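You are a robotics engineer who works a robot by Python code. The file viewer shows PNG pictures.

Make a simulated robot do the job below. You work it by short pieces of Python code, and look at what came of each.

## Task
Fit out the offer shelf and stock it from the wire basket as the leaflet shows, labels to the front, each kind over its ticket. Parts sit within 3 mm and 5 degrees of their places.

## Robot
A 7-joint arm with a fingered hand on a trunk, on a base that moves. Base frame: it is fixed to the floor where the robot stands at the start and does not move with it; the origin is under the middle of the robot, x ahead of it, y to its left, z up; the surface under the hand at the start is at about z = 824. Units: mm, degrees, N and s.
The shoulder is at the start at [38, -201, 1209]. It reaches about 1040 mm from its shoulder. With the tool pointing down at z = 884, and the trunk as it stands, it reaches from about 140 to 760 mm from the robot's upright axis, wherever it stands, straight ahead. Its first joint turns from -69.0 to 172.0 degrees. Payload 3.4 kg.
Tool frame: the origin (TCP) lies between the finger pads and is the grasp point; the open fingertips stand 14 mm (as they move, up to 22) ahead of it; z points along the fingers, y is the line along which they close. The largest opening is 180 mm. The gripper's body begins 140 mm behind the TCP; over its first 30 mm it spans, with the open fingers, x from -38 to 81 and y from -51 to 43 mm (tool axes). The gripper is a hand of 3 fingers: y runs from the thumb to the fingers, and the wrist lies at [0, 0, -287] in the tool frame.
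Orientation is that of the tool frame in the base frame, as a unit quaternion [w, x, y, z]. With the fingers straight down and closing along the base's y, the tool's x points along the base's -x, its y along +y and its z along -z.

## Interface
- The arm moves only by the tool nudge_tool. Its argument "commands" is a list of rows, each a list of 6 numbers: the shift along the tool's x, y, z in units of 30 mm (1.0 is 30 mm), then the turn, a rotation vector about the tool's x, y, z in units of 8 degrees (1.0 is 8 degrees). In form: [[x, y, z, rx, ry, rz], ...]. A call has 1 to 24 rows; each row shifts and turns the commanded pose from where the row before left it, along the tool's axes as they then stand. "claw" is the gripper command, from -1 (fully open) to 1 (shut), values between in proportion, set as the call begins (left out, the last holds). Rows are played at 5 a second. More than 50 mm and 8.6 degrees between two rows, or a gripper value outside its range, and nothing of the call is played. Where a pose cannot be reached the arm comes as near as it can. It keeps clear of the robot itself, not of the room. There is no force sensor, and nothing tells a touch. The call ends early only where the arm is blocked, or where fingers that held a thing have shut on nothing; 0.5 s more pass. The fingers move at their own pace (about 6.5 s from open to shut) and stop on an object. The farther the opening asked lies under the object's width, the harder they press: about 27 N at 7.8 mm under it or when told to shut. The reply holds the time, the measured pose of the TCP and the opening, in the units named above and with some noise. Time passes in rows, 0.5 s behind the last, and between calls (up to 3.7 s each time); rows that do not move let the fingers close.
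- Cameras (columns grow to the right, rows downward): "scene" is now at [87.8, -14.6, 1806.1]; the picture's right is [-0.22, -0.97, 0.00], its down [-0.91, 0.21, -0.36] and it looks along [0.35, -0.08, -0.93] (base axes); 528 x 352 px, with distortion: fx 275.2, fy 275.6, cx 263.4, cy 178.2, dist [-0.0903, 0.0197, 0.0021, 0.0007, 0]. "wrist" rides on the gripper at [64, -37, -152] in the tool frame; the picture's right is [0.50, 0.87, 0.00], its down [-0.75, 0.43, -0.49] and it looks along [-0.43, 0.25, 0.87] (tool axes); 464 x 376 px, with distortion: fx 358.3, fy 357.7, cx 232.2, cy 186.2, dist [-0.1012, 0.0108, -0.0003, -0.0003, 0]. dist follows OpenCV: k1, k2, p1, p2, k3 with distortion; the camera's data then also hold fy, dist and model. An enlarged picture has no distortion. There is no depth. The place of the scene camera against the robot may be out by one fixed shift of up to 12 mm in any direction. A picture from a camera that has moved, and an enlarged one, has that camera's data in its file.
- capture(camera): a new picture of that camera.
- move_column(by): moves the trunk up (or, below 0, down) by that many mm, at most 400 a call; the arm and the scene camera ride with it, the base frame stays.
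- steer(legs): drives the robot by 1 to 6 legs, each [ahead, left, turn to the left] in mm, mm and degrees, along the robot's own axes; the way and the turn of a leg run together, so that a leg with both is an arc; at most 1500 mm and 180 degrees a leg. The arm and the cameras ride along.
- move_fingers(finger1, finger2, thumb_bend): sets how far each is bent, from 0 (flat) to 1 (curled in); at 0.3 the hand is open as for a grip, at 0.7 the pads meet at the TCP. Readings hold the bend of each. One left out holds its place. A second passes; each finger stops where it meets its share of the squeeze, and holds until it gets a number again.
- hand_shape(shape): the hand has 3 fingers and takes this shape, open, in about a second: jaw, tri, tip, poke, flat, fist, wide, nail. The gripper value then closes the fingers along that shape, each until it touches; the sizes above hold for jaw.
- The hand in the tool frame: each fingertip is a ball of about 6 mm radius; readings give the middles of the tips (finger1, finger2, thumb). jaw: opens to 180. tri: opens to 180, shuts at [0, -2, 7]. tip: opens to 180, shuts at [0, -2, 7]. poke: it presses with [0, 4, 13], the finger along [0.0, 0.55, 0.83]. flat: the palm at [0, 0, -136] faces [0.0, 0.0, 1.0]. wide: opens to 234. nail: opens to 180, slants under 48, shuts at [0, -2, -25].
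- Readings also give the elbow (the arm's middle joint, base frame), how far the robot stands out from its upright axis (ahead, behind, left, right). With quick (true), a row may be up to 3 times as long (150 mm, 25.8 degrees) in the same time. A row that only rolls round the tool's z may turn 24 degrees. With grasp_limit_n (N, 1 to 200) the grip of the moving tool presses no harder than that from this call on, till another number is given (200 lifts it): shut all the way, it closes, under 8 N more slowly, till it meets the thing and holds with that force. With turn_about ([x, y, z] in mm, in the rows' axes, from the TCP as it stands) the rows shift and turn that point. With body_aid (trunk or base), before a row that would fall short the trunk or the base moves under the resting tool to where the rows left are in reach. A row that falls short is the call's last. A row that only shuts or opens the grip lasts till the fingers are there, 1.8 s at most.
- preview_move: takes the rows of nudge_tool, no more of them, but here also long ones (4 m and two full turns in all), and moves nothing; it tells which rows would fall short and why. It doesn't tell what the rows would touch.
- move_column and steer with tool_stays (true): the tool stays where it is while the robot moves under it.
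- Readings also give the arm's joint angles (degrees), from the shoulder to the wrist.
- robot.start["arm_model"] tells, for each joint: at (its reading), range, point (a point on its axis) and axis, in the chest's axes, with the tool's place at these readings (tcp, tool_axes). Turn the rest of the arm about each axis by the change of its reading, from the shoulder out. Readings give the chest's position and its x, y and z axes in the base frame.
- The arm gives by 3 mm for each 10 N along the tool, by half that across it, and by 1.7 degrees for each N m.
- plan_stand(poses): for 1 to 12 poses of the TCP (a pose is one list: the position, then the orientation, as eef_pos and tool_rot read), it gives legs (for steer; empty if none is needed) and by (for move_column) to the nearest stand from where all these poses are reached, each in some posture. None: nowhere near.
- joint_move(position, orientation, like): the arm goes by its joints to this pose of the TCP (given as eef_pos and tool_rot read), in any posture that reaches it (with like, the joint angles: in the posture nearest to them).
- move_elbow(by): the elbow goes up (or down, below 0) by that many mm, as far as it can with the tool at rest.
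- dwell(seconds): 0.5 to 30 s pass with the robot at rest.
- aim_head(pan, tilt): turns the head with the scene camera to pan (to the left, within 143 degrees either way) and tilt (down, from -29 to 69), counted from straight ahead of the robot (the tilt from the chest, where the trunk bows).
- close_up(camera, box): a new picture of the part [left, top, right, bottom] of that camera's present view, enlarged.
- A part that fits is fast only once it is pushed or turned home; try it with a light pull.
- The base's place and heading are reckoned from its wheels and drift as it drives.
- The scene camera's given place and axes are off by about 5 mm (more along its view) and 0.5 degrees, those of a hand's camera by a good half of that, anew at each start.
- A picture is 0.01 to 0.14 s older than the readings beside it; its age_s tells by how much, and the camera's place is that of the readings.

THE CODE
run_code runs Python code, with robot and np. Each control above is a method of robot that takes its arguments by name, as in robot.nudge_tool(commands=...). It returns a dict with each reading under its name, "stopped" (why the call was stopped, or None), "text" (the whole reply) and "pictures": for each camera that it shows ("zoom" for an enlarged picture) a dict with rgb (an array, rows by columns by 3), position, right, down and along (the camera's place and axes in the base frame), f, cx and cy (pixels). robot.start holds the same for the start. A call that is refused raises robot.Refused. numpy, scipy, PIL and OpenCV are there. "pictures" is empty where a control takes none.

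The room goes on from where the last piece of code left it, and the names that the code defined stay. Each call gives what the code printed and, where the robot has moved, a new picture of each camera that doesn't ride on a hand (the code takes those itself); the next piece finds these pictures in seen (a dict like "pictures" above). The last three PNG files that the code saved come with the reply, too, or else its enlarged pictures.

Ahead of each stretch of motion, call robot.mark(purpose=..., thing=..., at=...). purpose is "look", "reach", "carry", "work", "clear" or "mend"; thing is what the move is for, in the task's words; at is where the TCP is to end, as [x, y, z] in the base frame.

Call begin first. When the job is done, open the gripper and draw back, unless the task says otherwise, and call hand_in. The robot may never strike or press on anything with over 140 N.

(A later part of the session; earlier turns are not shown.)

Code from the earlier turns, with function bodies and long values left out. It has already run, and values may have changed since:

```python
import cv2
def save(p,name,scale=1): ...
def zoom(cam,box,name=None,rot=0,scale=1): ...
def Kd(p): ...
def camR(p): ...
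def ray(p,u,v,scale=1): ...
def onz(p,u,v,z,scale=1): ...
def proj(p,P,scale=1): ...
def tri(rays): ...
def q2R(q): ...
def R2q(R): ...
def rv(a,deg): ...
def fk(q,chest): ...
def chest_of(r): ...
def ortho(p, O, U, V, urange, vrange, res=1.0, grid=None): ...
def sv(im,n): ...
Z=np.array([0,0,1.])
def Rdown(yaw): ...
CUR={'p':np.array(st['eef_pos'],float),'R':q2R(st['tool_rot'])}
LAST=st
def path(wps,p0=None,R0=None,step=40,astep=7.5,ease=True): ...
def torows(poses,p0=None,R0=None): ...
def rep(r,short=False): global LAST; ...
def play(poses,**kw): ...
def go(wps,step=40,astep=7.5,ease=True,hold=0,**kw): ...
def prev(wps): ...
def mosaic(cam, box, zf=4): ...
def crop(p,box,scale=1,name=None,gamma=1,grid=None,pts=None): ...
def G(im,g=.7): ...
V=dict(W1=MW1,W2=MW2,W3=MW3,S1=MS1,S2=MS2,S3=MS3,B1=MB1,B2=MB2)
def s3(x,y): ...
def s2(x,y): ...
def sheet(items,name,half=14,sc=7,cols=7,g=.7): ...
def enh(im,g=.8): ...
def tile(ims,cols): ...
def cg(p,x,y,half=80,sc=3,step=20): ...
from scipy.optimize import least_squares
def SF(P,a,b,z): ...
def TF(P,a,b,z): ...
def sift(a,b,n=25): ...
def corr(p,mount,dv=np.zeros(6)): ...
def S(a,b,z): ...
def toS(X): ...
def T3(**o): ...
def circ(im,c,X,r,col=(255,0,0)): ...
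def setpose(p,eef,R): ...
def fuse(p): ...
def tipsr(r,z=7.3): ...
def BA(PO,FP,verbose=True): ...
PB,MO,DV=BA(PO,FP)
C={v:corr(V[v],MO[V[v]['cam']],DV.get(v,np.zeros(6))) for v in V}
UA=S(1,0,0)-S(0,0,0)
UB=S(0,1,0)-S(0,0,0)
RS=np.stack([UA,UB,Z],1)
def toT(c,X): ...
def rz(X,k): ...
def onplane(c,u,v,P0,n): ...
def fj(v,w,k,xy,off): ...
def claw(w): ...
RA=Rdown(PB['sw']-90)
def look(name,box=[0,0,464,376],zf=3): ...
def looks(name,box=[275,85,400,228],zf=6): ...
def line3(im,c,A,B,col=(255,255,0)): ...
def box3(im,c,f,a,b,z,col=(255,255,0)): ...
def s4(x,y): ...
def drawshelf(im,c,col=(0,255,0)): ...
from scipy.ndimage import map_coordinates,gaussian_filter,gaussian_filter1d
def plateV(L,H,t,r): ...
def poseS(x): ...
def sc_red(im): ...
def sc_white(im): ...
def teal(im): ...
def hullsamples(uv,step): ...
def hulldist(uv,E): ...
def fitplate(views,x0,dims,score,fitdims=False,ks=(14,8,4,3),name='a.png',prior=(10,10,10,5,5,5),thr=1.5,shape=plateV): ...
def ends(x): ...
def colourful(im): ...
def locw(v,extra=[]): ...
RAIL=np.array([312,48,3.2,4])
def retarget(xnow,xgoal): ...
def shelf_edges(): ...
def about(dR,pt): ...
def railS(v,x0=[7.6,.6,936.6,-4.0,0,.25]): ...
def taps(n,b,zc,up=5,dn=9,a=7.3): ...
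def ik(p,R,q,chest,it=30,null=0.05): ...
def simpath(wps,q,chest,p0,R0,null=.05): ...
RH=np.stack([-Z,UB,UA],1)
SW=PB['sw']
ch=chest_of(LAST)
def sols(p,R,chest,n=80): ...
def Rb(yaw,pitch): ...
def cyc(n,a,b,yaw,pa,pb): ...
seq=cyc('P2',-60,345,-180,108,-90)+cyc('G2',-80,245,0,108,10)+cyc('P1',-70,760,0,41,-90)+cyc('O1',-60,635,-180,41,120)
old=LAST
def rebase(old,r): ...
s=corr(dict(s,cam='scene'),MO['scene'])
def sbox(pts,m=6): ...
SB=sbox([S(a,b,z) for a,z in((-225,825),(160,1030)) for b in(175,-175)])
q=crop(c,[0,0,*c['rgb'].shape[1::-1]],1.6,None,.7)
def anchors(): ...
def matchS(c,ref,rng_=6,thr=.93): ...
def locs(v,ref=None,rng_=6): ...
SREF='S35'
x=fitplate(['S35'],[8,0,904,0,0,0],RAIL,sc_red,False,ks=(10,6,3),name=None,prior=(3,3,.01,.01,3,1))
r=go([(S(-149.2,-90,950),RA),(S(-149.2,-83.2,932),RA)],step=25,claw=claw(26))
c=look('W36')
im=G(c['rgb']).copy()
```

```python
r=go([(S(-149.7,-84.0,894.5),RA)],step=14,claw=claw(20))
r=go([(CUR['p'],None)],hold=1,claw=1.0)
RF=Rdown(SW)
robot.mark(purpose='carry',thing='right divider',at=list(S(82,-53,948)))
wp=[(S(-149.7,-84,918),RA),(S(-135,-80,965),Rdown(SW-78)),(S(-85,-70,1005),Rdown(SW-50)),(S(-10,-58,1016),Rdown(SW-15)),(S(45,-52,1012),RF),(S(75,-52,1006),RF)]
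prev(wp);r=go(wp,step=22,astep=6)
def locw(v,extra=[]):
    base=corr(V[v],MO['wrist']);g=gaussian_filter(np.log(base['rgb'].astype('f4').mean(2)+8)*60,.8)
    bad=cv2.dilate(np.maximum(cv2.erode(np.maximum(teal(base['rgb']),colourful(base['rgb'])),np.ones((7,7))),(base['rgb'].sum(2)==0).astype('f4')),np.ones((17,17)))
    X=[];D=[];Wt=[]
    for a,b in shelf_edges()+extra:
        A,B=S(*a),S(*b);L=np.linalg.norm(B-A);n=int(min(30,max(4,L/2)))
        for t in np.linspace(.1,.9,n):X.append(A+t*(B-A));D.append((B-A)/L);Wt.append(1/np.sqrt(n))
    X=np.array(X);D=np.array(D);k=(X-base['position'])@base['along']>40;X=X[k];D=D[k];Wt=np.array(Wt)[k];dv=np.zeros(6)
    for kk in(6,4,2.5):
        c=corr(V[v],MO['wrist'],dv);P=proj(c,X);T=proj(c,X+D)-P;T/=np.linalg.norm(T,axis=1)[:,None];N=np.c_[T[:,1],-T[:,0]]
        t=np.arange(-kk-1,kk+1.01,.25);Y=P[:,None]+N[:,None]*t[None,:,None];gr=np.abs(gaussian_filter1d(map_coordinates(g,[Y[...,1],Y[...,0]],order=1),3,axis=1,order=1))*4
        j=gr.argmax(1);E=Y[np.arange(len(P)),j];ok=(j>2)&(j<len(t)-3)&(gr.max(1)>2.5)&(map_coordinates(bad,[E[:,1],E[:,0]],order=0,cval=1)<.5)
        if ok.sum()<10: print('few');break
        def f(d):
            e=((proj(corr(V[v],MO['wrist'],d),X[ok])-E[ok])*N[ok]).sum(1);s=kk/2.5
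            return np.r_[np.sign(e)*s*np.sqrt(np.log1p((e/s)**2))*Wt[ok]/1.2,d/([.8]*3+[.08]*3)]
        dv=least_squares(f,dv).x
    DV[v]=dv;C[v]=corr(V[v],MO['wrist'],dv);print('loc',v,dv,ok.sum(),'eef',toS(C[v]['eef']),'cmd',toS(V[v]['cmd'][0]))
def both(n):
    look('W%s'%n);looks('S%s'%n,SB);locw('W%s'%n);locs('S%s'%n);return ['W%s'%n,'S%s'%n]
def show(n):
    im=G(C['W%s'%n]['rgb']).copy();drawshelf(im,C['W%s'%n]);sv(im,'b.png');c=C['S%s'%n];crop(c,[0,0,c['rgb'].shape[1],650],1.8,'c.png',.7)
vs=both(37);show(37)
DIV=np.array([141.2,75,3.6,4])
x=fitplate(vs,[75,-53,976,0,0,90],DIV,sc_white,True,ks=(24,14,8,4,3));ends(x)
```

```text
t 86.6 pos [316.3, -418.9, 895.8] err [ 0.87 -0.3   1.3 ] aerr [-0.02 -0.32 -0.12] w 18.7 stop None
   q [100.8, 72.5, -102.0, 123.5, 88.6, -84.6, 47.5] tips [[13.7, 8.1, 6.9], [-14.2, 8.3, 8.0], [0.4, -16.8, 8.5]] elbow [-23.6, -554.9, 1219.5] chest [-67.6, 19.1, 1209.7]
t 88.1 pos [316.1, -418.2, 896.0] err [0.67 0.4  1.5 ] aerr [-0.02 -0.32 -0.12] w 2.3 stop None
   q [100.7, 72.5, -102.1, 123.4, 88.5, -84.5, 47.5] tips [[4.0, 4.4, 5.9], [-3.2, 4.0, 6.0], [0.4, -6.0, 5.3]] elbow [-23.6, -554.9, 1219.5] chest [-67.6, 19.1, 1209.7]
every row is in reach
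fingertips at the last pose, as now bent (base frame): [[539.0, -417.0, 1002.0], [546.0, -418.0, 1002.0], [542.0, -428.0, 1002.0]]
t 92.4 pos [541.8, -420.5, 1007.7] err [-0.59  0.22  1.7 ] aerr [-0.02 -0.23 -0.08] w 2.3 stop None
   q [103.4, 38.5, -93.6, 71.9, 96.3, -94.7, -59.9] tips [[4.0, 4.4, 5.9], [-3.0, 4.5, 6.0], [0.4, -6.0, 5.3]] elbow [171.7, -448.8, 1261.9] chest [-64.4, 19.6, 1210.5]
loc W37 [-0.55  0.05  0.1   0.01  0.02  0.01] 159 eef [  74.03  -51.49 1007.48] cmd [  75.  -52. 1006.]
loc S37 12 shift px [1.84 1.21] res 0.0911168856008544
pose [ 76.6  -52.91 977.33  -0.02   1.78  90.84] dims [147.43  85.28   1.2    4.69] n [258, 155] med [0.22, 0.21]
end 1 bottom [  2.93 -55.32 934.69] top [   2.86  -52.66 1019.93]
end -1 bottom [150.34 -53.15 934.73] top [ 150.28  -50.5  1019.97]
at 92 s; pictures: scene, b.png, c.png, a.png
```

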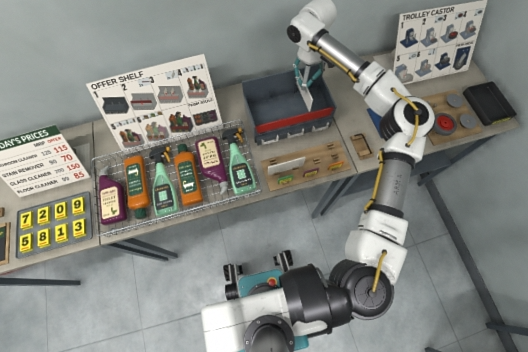

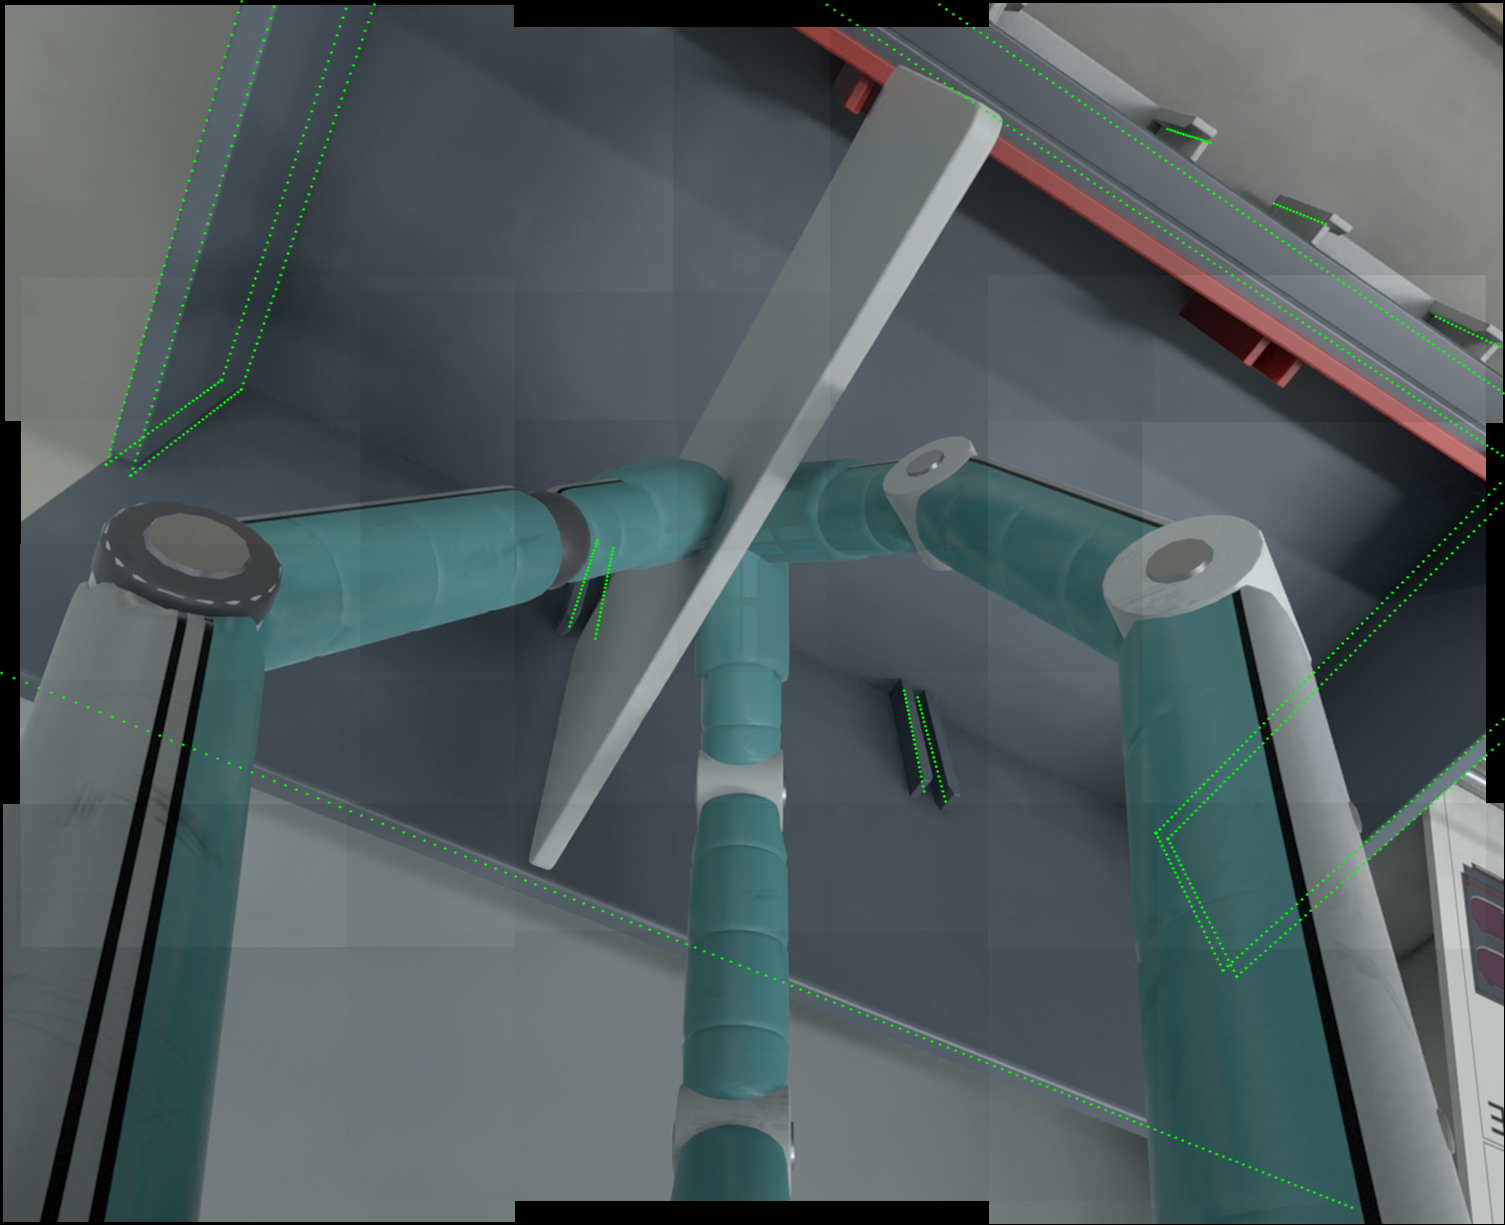

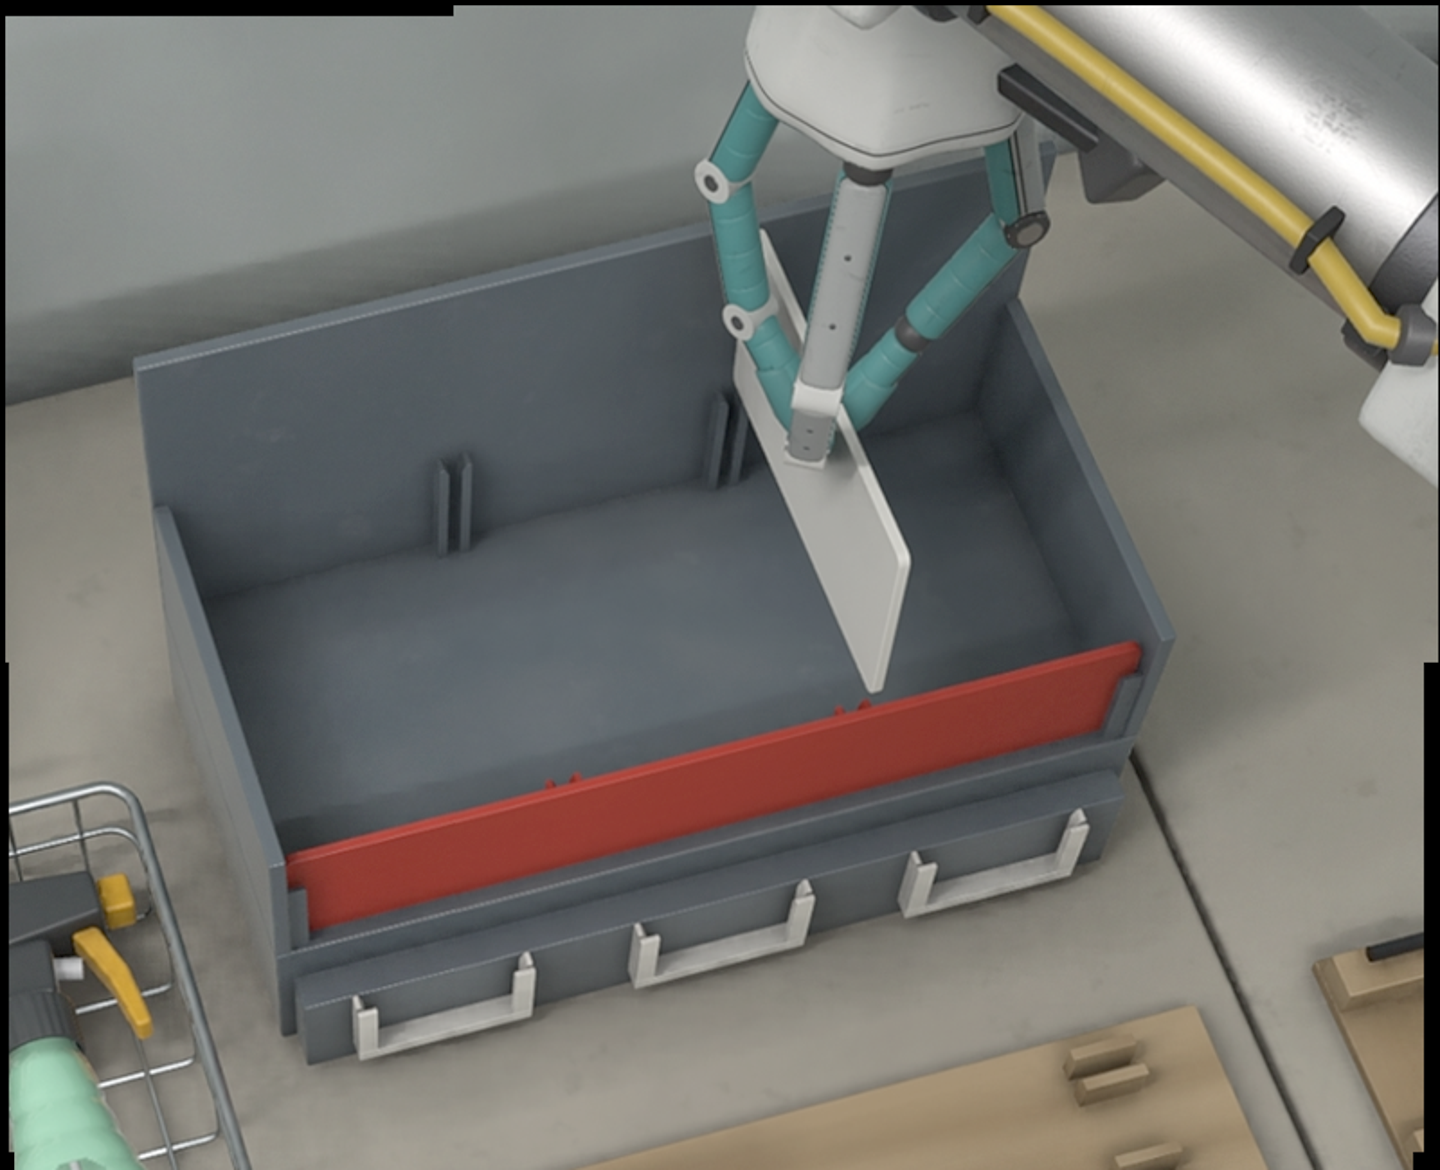

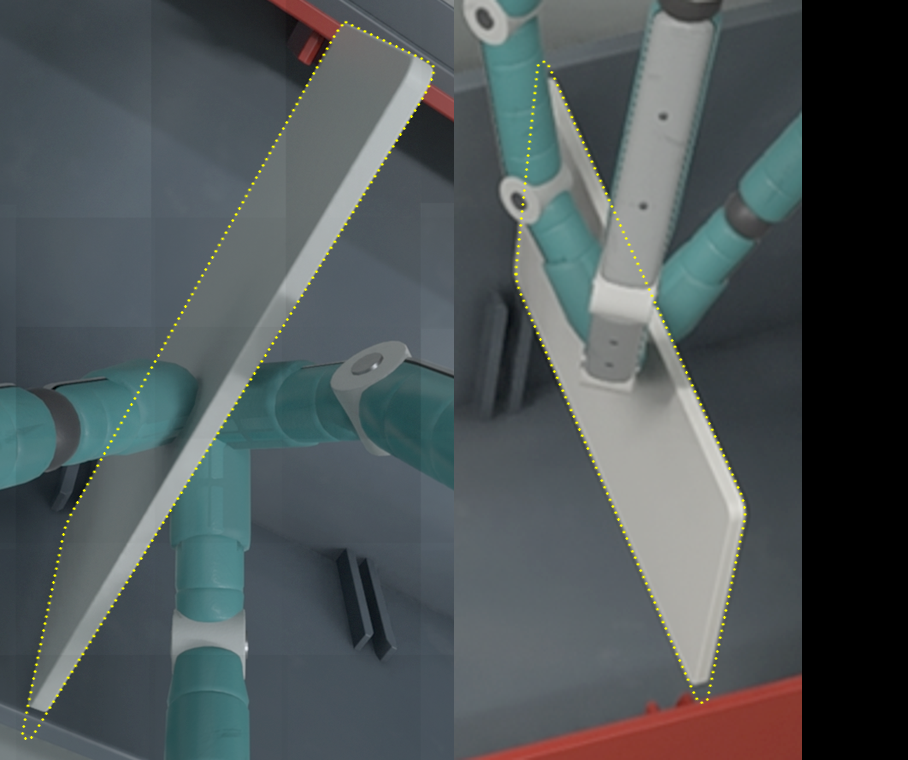

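```python
def az(rs):
    A=[];b=[]
    for o,d in rs:
        o=toS(o);d=d@RS;n=np.array([d[2],-d[0]]);n/=np.linalg.norm(n);A.append(n);b.append(n@[o[0],o[2]])
    s=np.linalg.lstsq(np.array(A),np.array(b),rcond=None)[0];return s,np.array(A)@s-b
print('front top edge',az([ray(C['W37'],690,938),ray(C['W37'],1147,1122),ray(C['W37'],253,762),ray(C['S37'],136,369,1.8),ray(C['S37'],700,237,1.8)]))
c=C['W37']
sv(tile([cg(c,935,750,80),cg(c,1250,340,80),cg(c,170,430,80),cg(c,880,95,80),cg(C['S37'],250,280,40,6,10),cg(C['S37'],310,430,40,6,10)],3),'b.png')
x=fitplate(vs,[75,-53,976,0,1,90.8],DIV,sc_white,False,ks=(14,8,4,3));ends(x)
for t in(3,4):
    xx=fitplate(vs,x[:6],[141.2,75,t,4],sc_white,True,ks=(6,4,3),name=None,shape=lambda L,H,_t,r:plateV(L,H,t,r));ends(xx)
sv(np.hstack([enh(ortho(c,S(0,0,928),UB,UA,(75,30),(25,-5),12,5)),enh(ortho(c,S(0,0,928),UB,UA,(-30,-75),(25,-5),12,5))]),'c.png')
```

```text
front top edge (array([174.33, 985.87]), array([-0.05,  0.46, -0.45,  0.43, -0.4 ]))
pose [ 73.72 -52.94 978.69  -0.34   1.55  90.75] dims [141.2  75.    3.6   4. ] n [260, 153] med [0.19, 1.29]
end 1 bottom [  3.37 -54.89 940.78] top [   2.9   -52.86 1015.76]
end -1 bottom [144.55 -53.02 941.62] top [ 144.08  -50.99 1016.59]
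pose [ 75.01 -52.83 977.74  -0.04   1.46  90.84] dims [144.07  78.87   3.     4.12] n [261, 155] med [0.05, 0.15]
end 1 bottom [  3.03 -54.9  938.27] top [   2.94  -52.88 1017.11]
end -1 bottom [147.08 -52.78 938.37] top [ 146.99  -50.76 1017.21]
pose [ 74.1  -52.78 977.91  -0.11   1.26  90.83] dims [142.15  75.36   4.     3.85] n [261, 154] med [0.02, 0.21]
end 1 bottom [  3.12 -54.64 940.1 ] top [   2.95  -52.99 1015.45]
end -1 bottom [145.26 -52.57 940.38] top [ 145.09  -50.92 1015.73]
at 92 s; pictures: b.png, a.png, c.png
```

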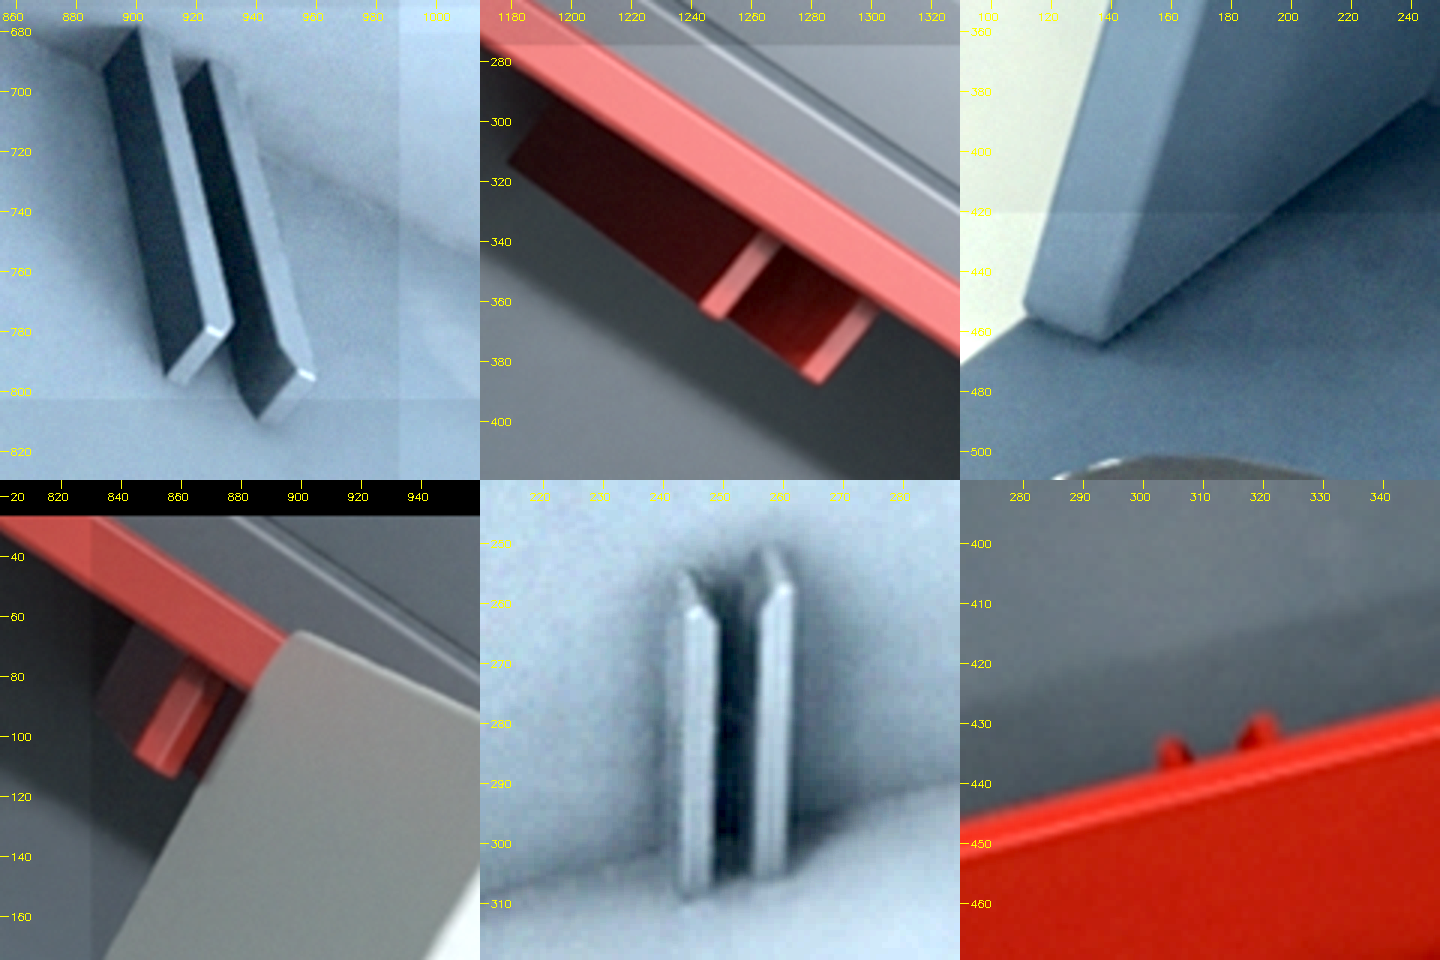

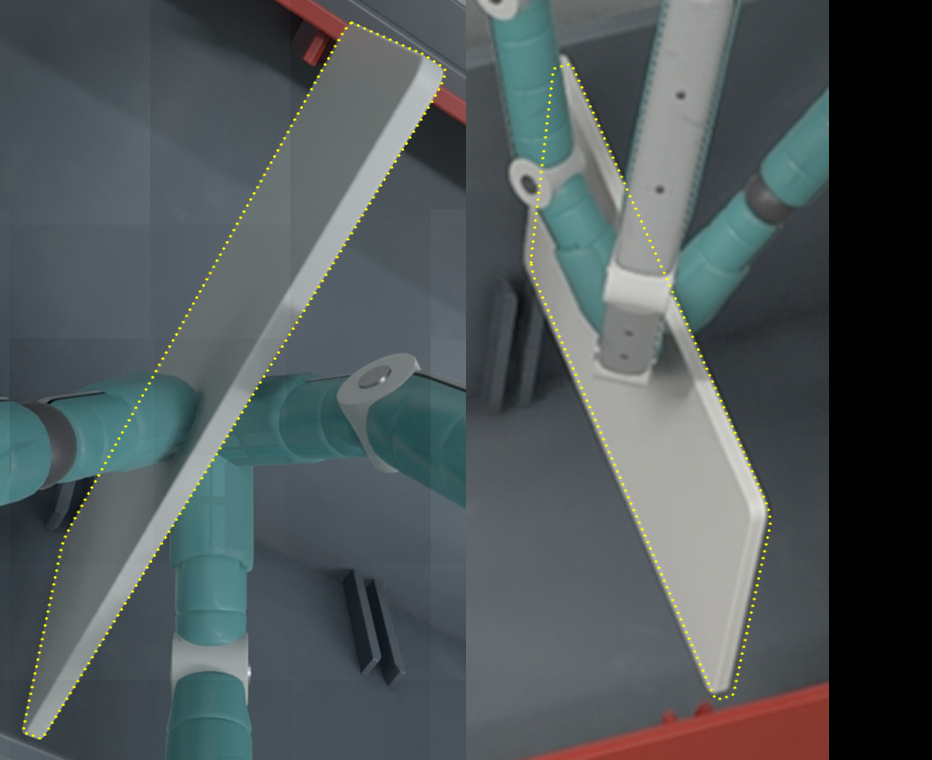

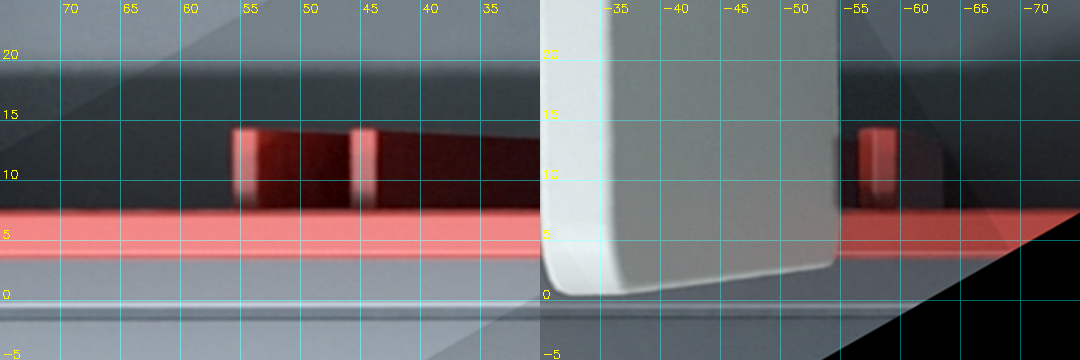

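```python
def pnp(v,pts,lines=[],sig=(2,2,1,.1,.1,.1)):
    env=dict(PB,S=S);X=[eval(e,env) for e,_ in pts];O=np.array([o for _,o in pts],float)
    LN=[(eval(a,env),eval(b,env),o) for a,b,o in lines];M=MO[V[v]['cam']]
    def f(d):
        c=corr(V[v],M,d);out=[(proj(c,X)-O).ravel()] if len(X) else []
        for A,B,o in LN:
            u=proj(c,[A,B]);t=(u[1]-u[0])/np.linalg.norm(u[1]-u[0]);out.append([(o[0]-u[0,0])*t[1]-(o[1]-u[0,1])*t[0]])
        return np.r_[np.concatenate(out)/1.2,d/sig]
    s=least_squares(f,np.zeros(6),loss='soft_l1');DV[v]=s.x;C[v]=corr(V[v],M,s.x);print('pnp',v,s.x,'res',s.fun[:-6]*1.2,'eef',toS(C[v]['eef']),'cmd',toS(V[v]['cmd'][0]))
DE=('S(0,-60,Hd)','S(0,60,Hd)');BE=('S(D,-60,Hb)','S(D,60,Hb)')
pnp('W37',[('S(D-cd,bc-co,Hc)',(924,778)),('S(D-cd,bc+co,Hc)',(959,796)),('S(D-cd,bc-cbo,Hd)',(901,679)),('S(D-cd,bc+cbi,Hd)',(924,689)),('S(D,bc-co,Hc)',(910,795)),('S(D,-Wi,Hs)',(138,464))],[(*DE,(1250,262)),(*DE,(1320,306.5)),(*BE,(690,938)),(*BE,(1147,1122))])
c=C['W37'];DIV=np.array([141.8,75.5,4,4])
x=fitplate(vs,x[:6]+[2,0,0,0,0,0],DIV,sc_white,True,ks=(10,6,4,3),name=None,shape=lambda L,H,_t,r:plateV(L,H,4,r));ends(x)
T=[enh(ortho(c,S(0,0,z),UB,UA,br,ar,12,5)) for z,ar in((928,(25,-5)),(880,(15,-15)),(929.6,(165,135))) for br in((75,30),(-30,-75))]
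sv(tile(T,2),'c.png');im=G(c['rgb']).copy();drawshelf(im,c);sv(im,'b.png')
```

```text
pnp W37 [ 2.91  0.04 -1.68 -0.05 -0.31 -0.08] res [-0.54  1.62  2.32  1.28  0.59 -1.42  0.53 -0.14  0.16  0.79 -8.45 -0.78  1.34  3.44 -1.68 -4.17] eef [  77.45  -50.98 1005.7 ] cmd [  75.  -52. 1006.]
pose [ 76.46 -52.67 978.23  -0.07   1.16  90.82] dims [141.68  74.92   4.     3.86] n [253, 151] med [0.23, 0.05]
end 1 bottom [  5.69 -54.44 940.69] top [   5.57  -52.93 1015.59]
end -1 bottom [147.35 -52.42 940.86] top [ 147.23  -50.91 1015.76]
at 92 s; pictures: c.png, b.png
```

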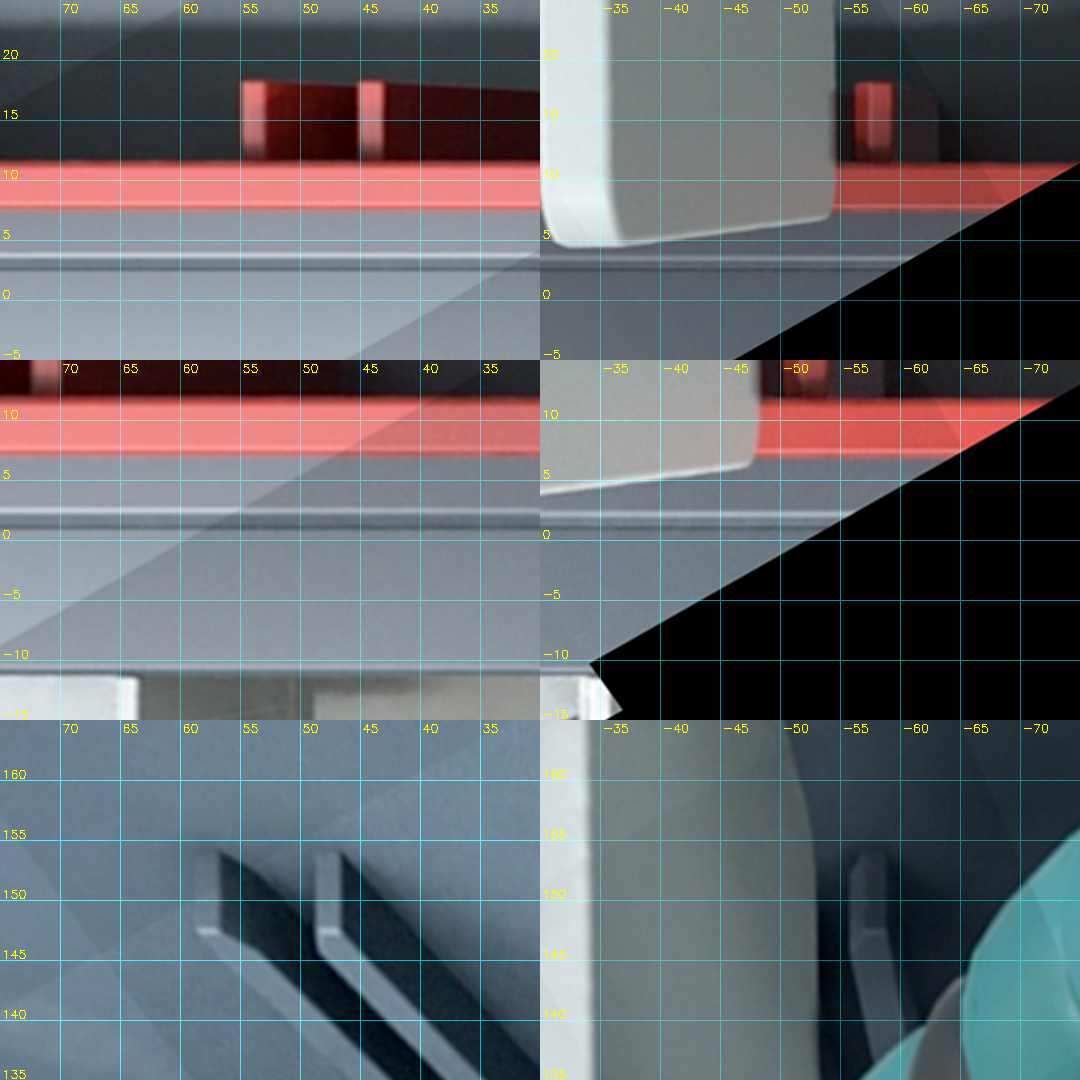

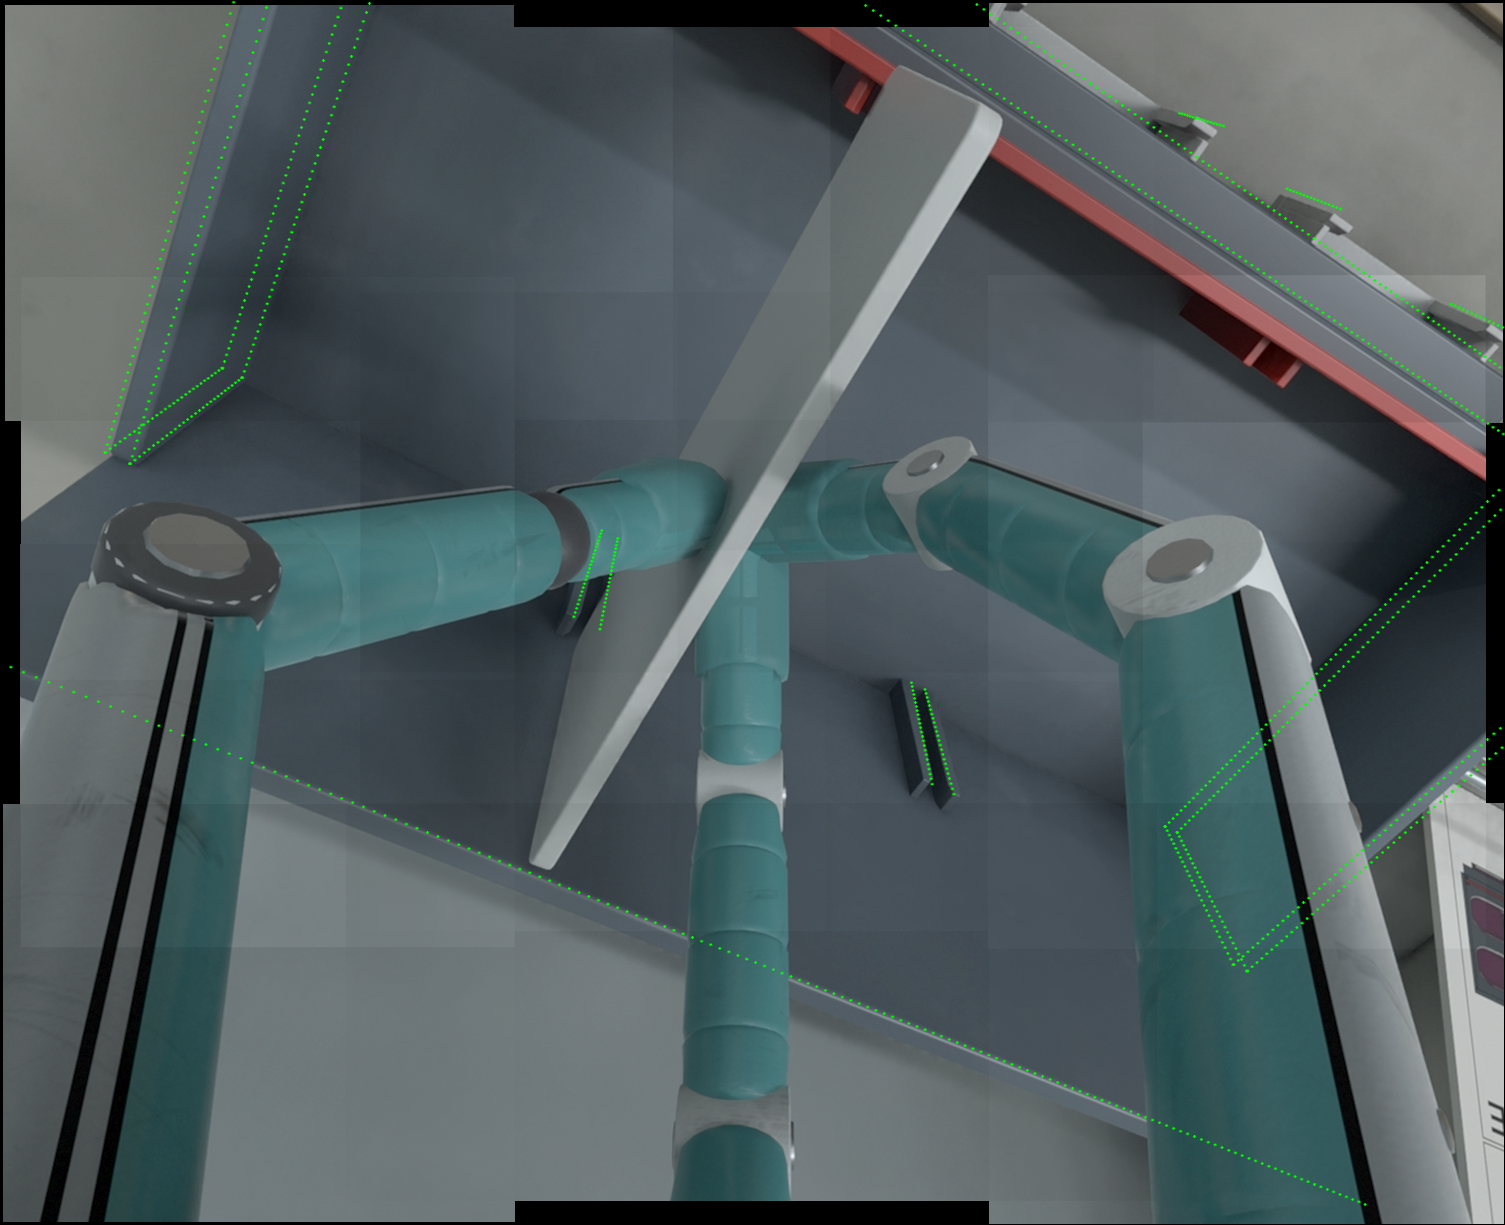

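```python
LE=('S(La,-60,Hl)','S(La,60,Hl)');DE=('S(0.3,-60,Hd)','S(0.3,60,Hd)')
c=C['W37'];pl=lambda a,b,z:tuple(proj(c,S(a,b,z))[0])
pts=[('S(D-cd,bc-co,Hc)',(924,778)),('S(D-cd,bc+co,Hc)',(959,796)),('S(D-cd,bc-cbo,Hd)',(901,679)),('S(D-cd,bc+cbi,Hd)',(924,689)),('S(D,bc-co,Hc)',(910,795)),('S(D,-Wi+.4,Hs)',(137,464)),('S(D-cd,-bc-co,Hc)',pl(147.5,-58.8,929.6))]
lines=[(*DE,pl(2.5,70,880)),(*DE,pl(2.1,-50,880)),(*LE,pl(-10.7,50,880)),(*BE,(690,938)),(*BE,(1147,1122)),(*BE,(253,762))]
pnp('W37',pts,lines)
c=C['W37']
x=fitplate(vs,x[:6],DIV,sc_white,True,ks=(10,6,4,3),name=None,shape=lambda L,H,_t,r:plateV(L,H,4,r));ends(x)
T=[enh(ortho(c,S(0,0,z),UB,UA,br,ar,12,5)) for z,ar in((928,(25,-5)),(880,(15,-15)),(929.6,(165,135))) for br in((75,30),(-30,-75))]
sv(tile(T,2),'c.png')
print('rail channel L',T3(W37=(1246.5,363.5),S37=(320,429)),T3(W37=(1280,385),S37=(305,433)))
print('rail channel R',T3(W37=(848.5,108),S37=((866+.5)/1.8-.5,(701+.5)/1.8-.5)))
```

```text
pnp W37 [ 1.78 -0.67  0.18 -0.01 -0.11  0.01] res [-2.07  2.48  0.48  2.03 -0.95  0.39 -1.18  1.61 -1.27  1.55  0.19  2.9  -0.72  1.32 -2.15 -1.37 -0.5  -3.56 -5.3  -1.85] eef [  76.45  -51.86 1007.56] cmd [  75.  -52. 1006.]
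pose [ 76.86 -53.01 977.3   -0.21   1.28  90.83] dims [142.75  75.55   4.     4.08] n [261, 154] med [0.02, 0.03]
end 1 bottom [  5.64 -54.9  939.27] top [   5.34  -53.22 1014.8 ]
end -1 bottom [148.38 -52.81 939.8 ] top [ 148.07  -51.13 1015.33]
rail channel L (array([ 17.09,  48.34, 921.22]), [0.18, 0.18]) (array([ 16.98,  58.3 , 921.38]), [0.05, 0.05])
rail channel R (array([ 17.03, -58.13, 920.22]), [0.03, 0.03])
at 92 s; pictures: c.png
```

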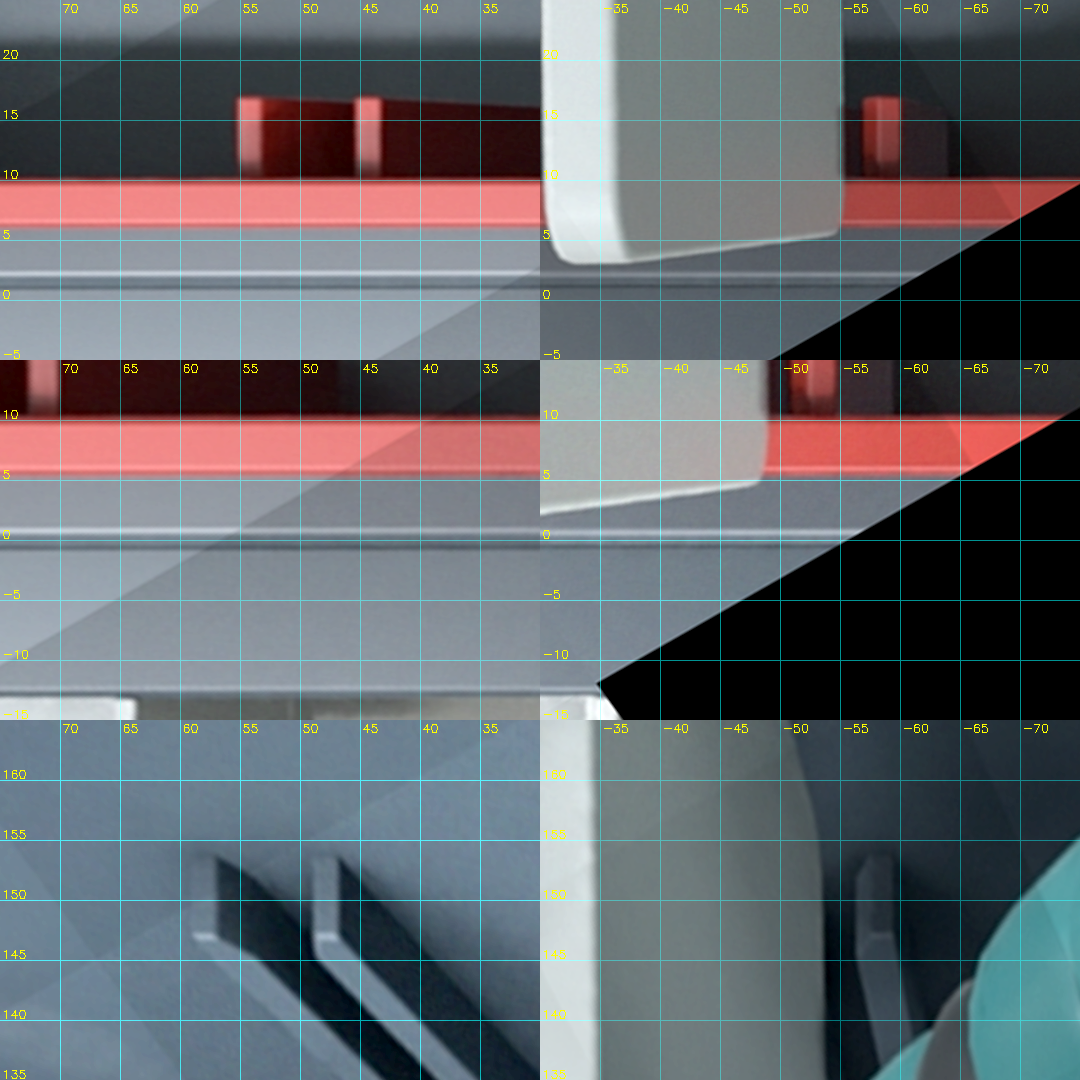

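```python
DIV=np.array([142.3,75.4,4,4])
r=go([retarget(x,[82.4,-53.2,970.5,0,0,90])],step=3.5,astep=1)
def orthos(v,bs):
    c=C[v];T=[enh(ortho(c,S(0,0,z),UB,UA,(b+22,b-23),ar,12,5)) for z,ar in((928,(25,-5)),(929.6,(165,135))) for b in bs]
    sv(tile(T,2),'c.png')
def locw2(v,ref):
    # tie a wrist view to a nearby tied view by patches on the shelf
    base=corr(V[v],MO['wrist'],DV[ref]);P=PB;R=C[ref]
    A=[((13.5,53.2,921),UB,UA),((13.5,-53.2,921),UB,UA),((150,53.1,929.6),UB,UA),((150,-53.1,929.6),UB,UA),((148,53.1,882),UB,Z),((148,-53.1,882),UB,Z),((154,-160,939.3),UB,UA),((154,160,939.3),UB,UA)]+[((-19,k*P['hp']+t*30,863),UB,UA) for k in(-1,0,1) for t in(1,-1)]
    X=[];O=[]
    for a,U,W in A:
        x=S(*a);s=8;ia=ortho(R,x,U,W,(-8,8),(-8,8),s);ib=ortho(base,x,U,W,(-13,13),(-13,13),s)
        if (ia.sum(2)==0).any() or (ib.sum(2)==0).any() or teal(ia).mean()>.1 or teal(ib).mean()>.1 or ia.std()<2: continue
        _,m,_,l=cv2.minMaxLoc(cv2.matchTemplate(ib.astype('f4'),ia.astype('f4'),cv2.TM_CCOEFF_NORMED));d=np.array(l)/s-5
        if m>.93:X.append('S(%g,%g,%g)'%a);O.append(tuple(proj(base,x+d[0]*U+d[1]*W)[0]))
    print(X);pnp(v,list(zip(X,O)))
look('W38');looks('S38',SB);locs('S38');locw2('W38','W37')
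x=fitplate(['W38','S38'],[82.4,-53.2,970.5,0,0,90],DIV,sc_white,False,ks=(14,8,4,3));ends(x);orthos('W38',(53,-53))
```

```text
t 93.6 pos [549.1, -424.3, 1000.9] err [ 1.23 -1.94  1.68] aerr [-0.27 -0.1   0.07] w 2.3 stop None
   q [102.4, 37.7, -93.2, 69.1, 96.5, -94.2, -61.2] tips [[4.0, 4.4, 5.9], [-3.0, 4.5, 6.0], [0.4, -6.0, 5.3]] elbow [177.4, -447.1, 1260.5] chest [-64.4, 19.5, 1210.5]
loc S38 12 shift px [1.73 1.09] res 0.052797621528839045
['S(13.5,53.2,921)', 'S(150,53.1,929.6)', 'S(148,53.1,882)', 'S(154,-160,939.3)', 'S(-19,30,863)', 'S(-19,76.3772,863)']
pnp W38 [ 1.26 -0.26  0.08 -0.02 -0.08  0.05] res [-0.07 -0.3   0.92  0.16  0.21  0.75 -0.08 -0.16 -0.38  0.23 -0.41 -0.32] eef [  83.01  -54.36 1000.74] cmd [ 80.66 -52.8  999.22]
pose [ 83.03 -55.09 970.87   0.04   0.3   90.26] dims [142.3  75.4   4.    4. ] n [261, 151] med [0.02, 0.02]
end 1 bottom [ 11.85 -55.62 933.22] top [  11.9   -55.22 1008.62]
end -1 bottom [154.15 -54.97 933.13] top [ 154.2   -54.57 1008.53]
at 94 s; pictures: scene, a.png, c.png
```

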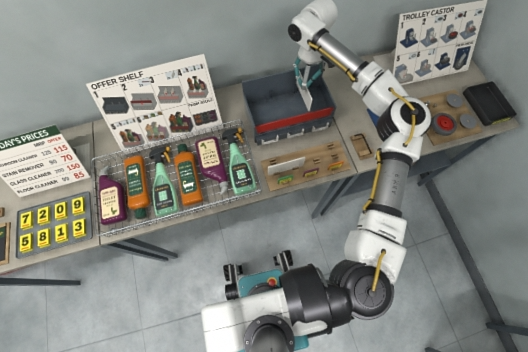

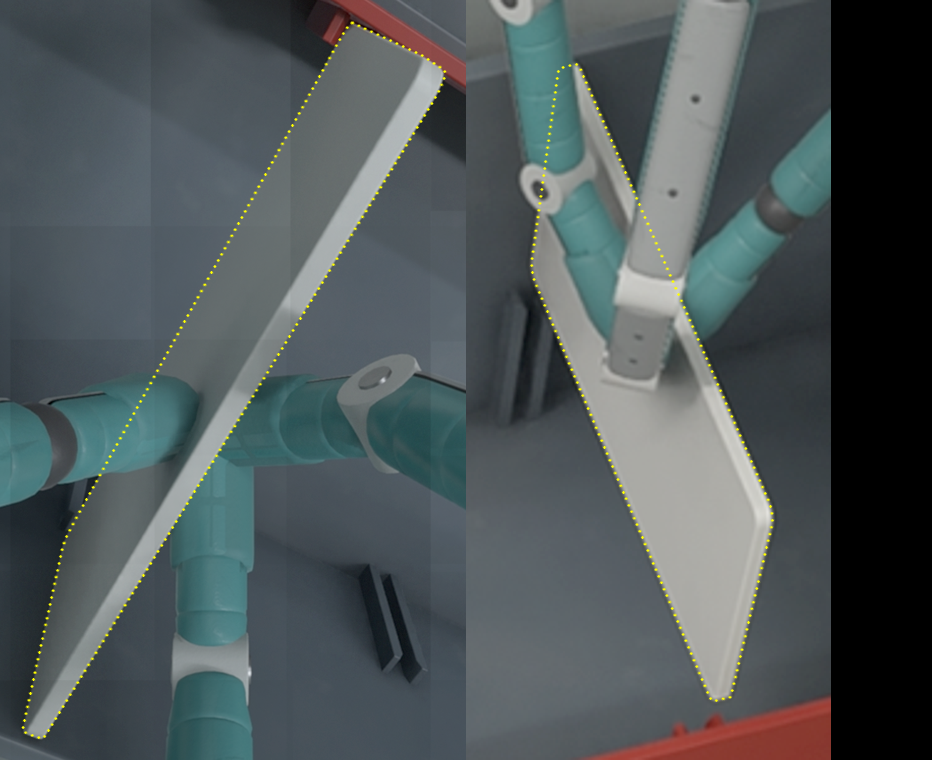

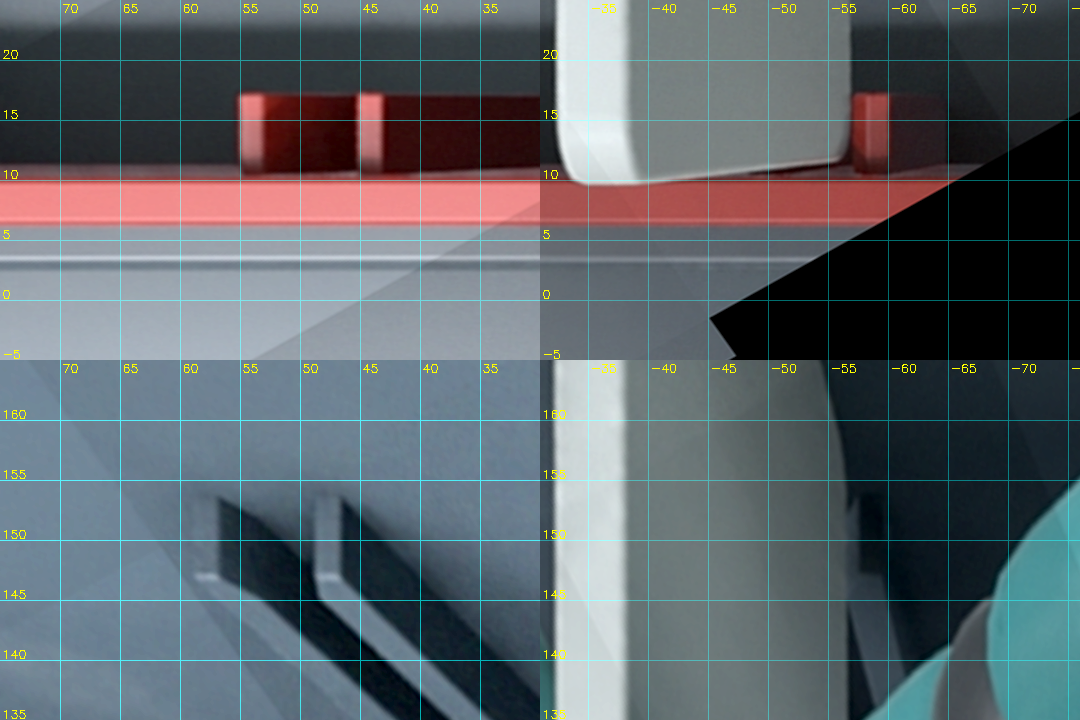

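```python
p=CUR['p']+1.8*UB-.7*UA
r=go([(p-1*Z,None),(p-19*Z,None)],step=3)
look('W39');looks('S39',SB);locs('S39');locw2('W39','W38')
x=fitplate(['W39','S39'],[82.4,-53.2,r['eef_pos'][2]-30,0,0,90],DIV,sc_white,False,ks=(14,8,4,3));ends(x)
```

```text
t 95.6 pos [548.6, -420.4, 981.2] err [1.15 0.07 0.98] aerr [-0.28 -0.22  0.07] w 2.3 stop None
   q [100.8, 38.1, -93.2, 70.3, 95.6, -92.6, -60.6] tips [[4.0, 4.4, 5.9], [-3.0, 4.5, 6.0], [0.4, -6.0, 5.3]] elbow [176.8, -448.7, 1248.8] chest [-64.5, 19.5, 1210.5]
loc S39 12 shift px [1.84 1.21] res 0.12587375722169725
['S(13.5,53.2,921)', 'S(150,53.1,929.6)', 'S(150,-53.1,929.6)', 'S(148,53.1,882)', 'S(-19,30,863)', 'S(-19,76.3772,863)']
pnp W39 [ 1.61 -2.15  0.33  0.04 -0.05 -0.02] res [-0.01  0.21  1.37  0.39 -5.6  -8.39  1.18  0.55 -0.35  0.66 -0.11 -0.26] eef [ 82.25 -52.5  981.72] cmd [ 79.96 -51.   980.22]
pose [ 82.37 -53.09 951.22  -0.18   0.32  90.07] dims [142.3  75.4   4.    4. ] n [233, 143] med [0.26, 0.47]
end 1 bottom [ 11.34 -53.4  913.3 ] top [ 11.1  -52.98 988.7 ]
end -1 bottom [153.63 -53.21 913.75] top [153.4  -52.79 989.15]
at 96 s; pictures: scene, a.png
```

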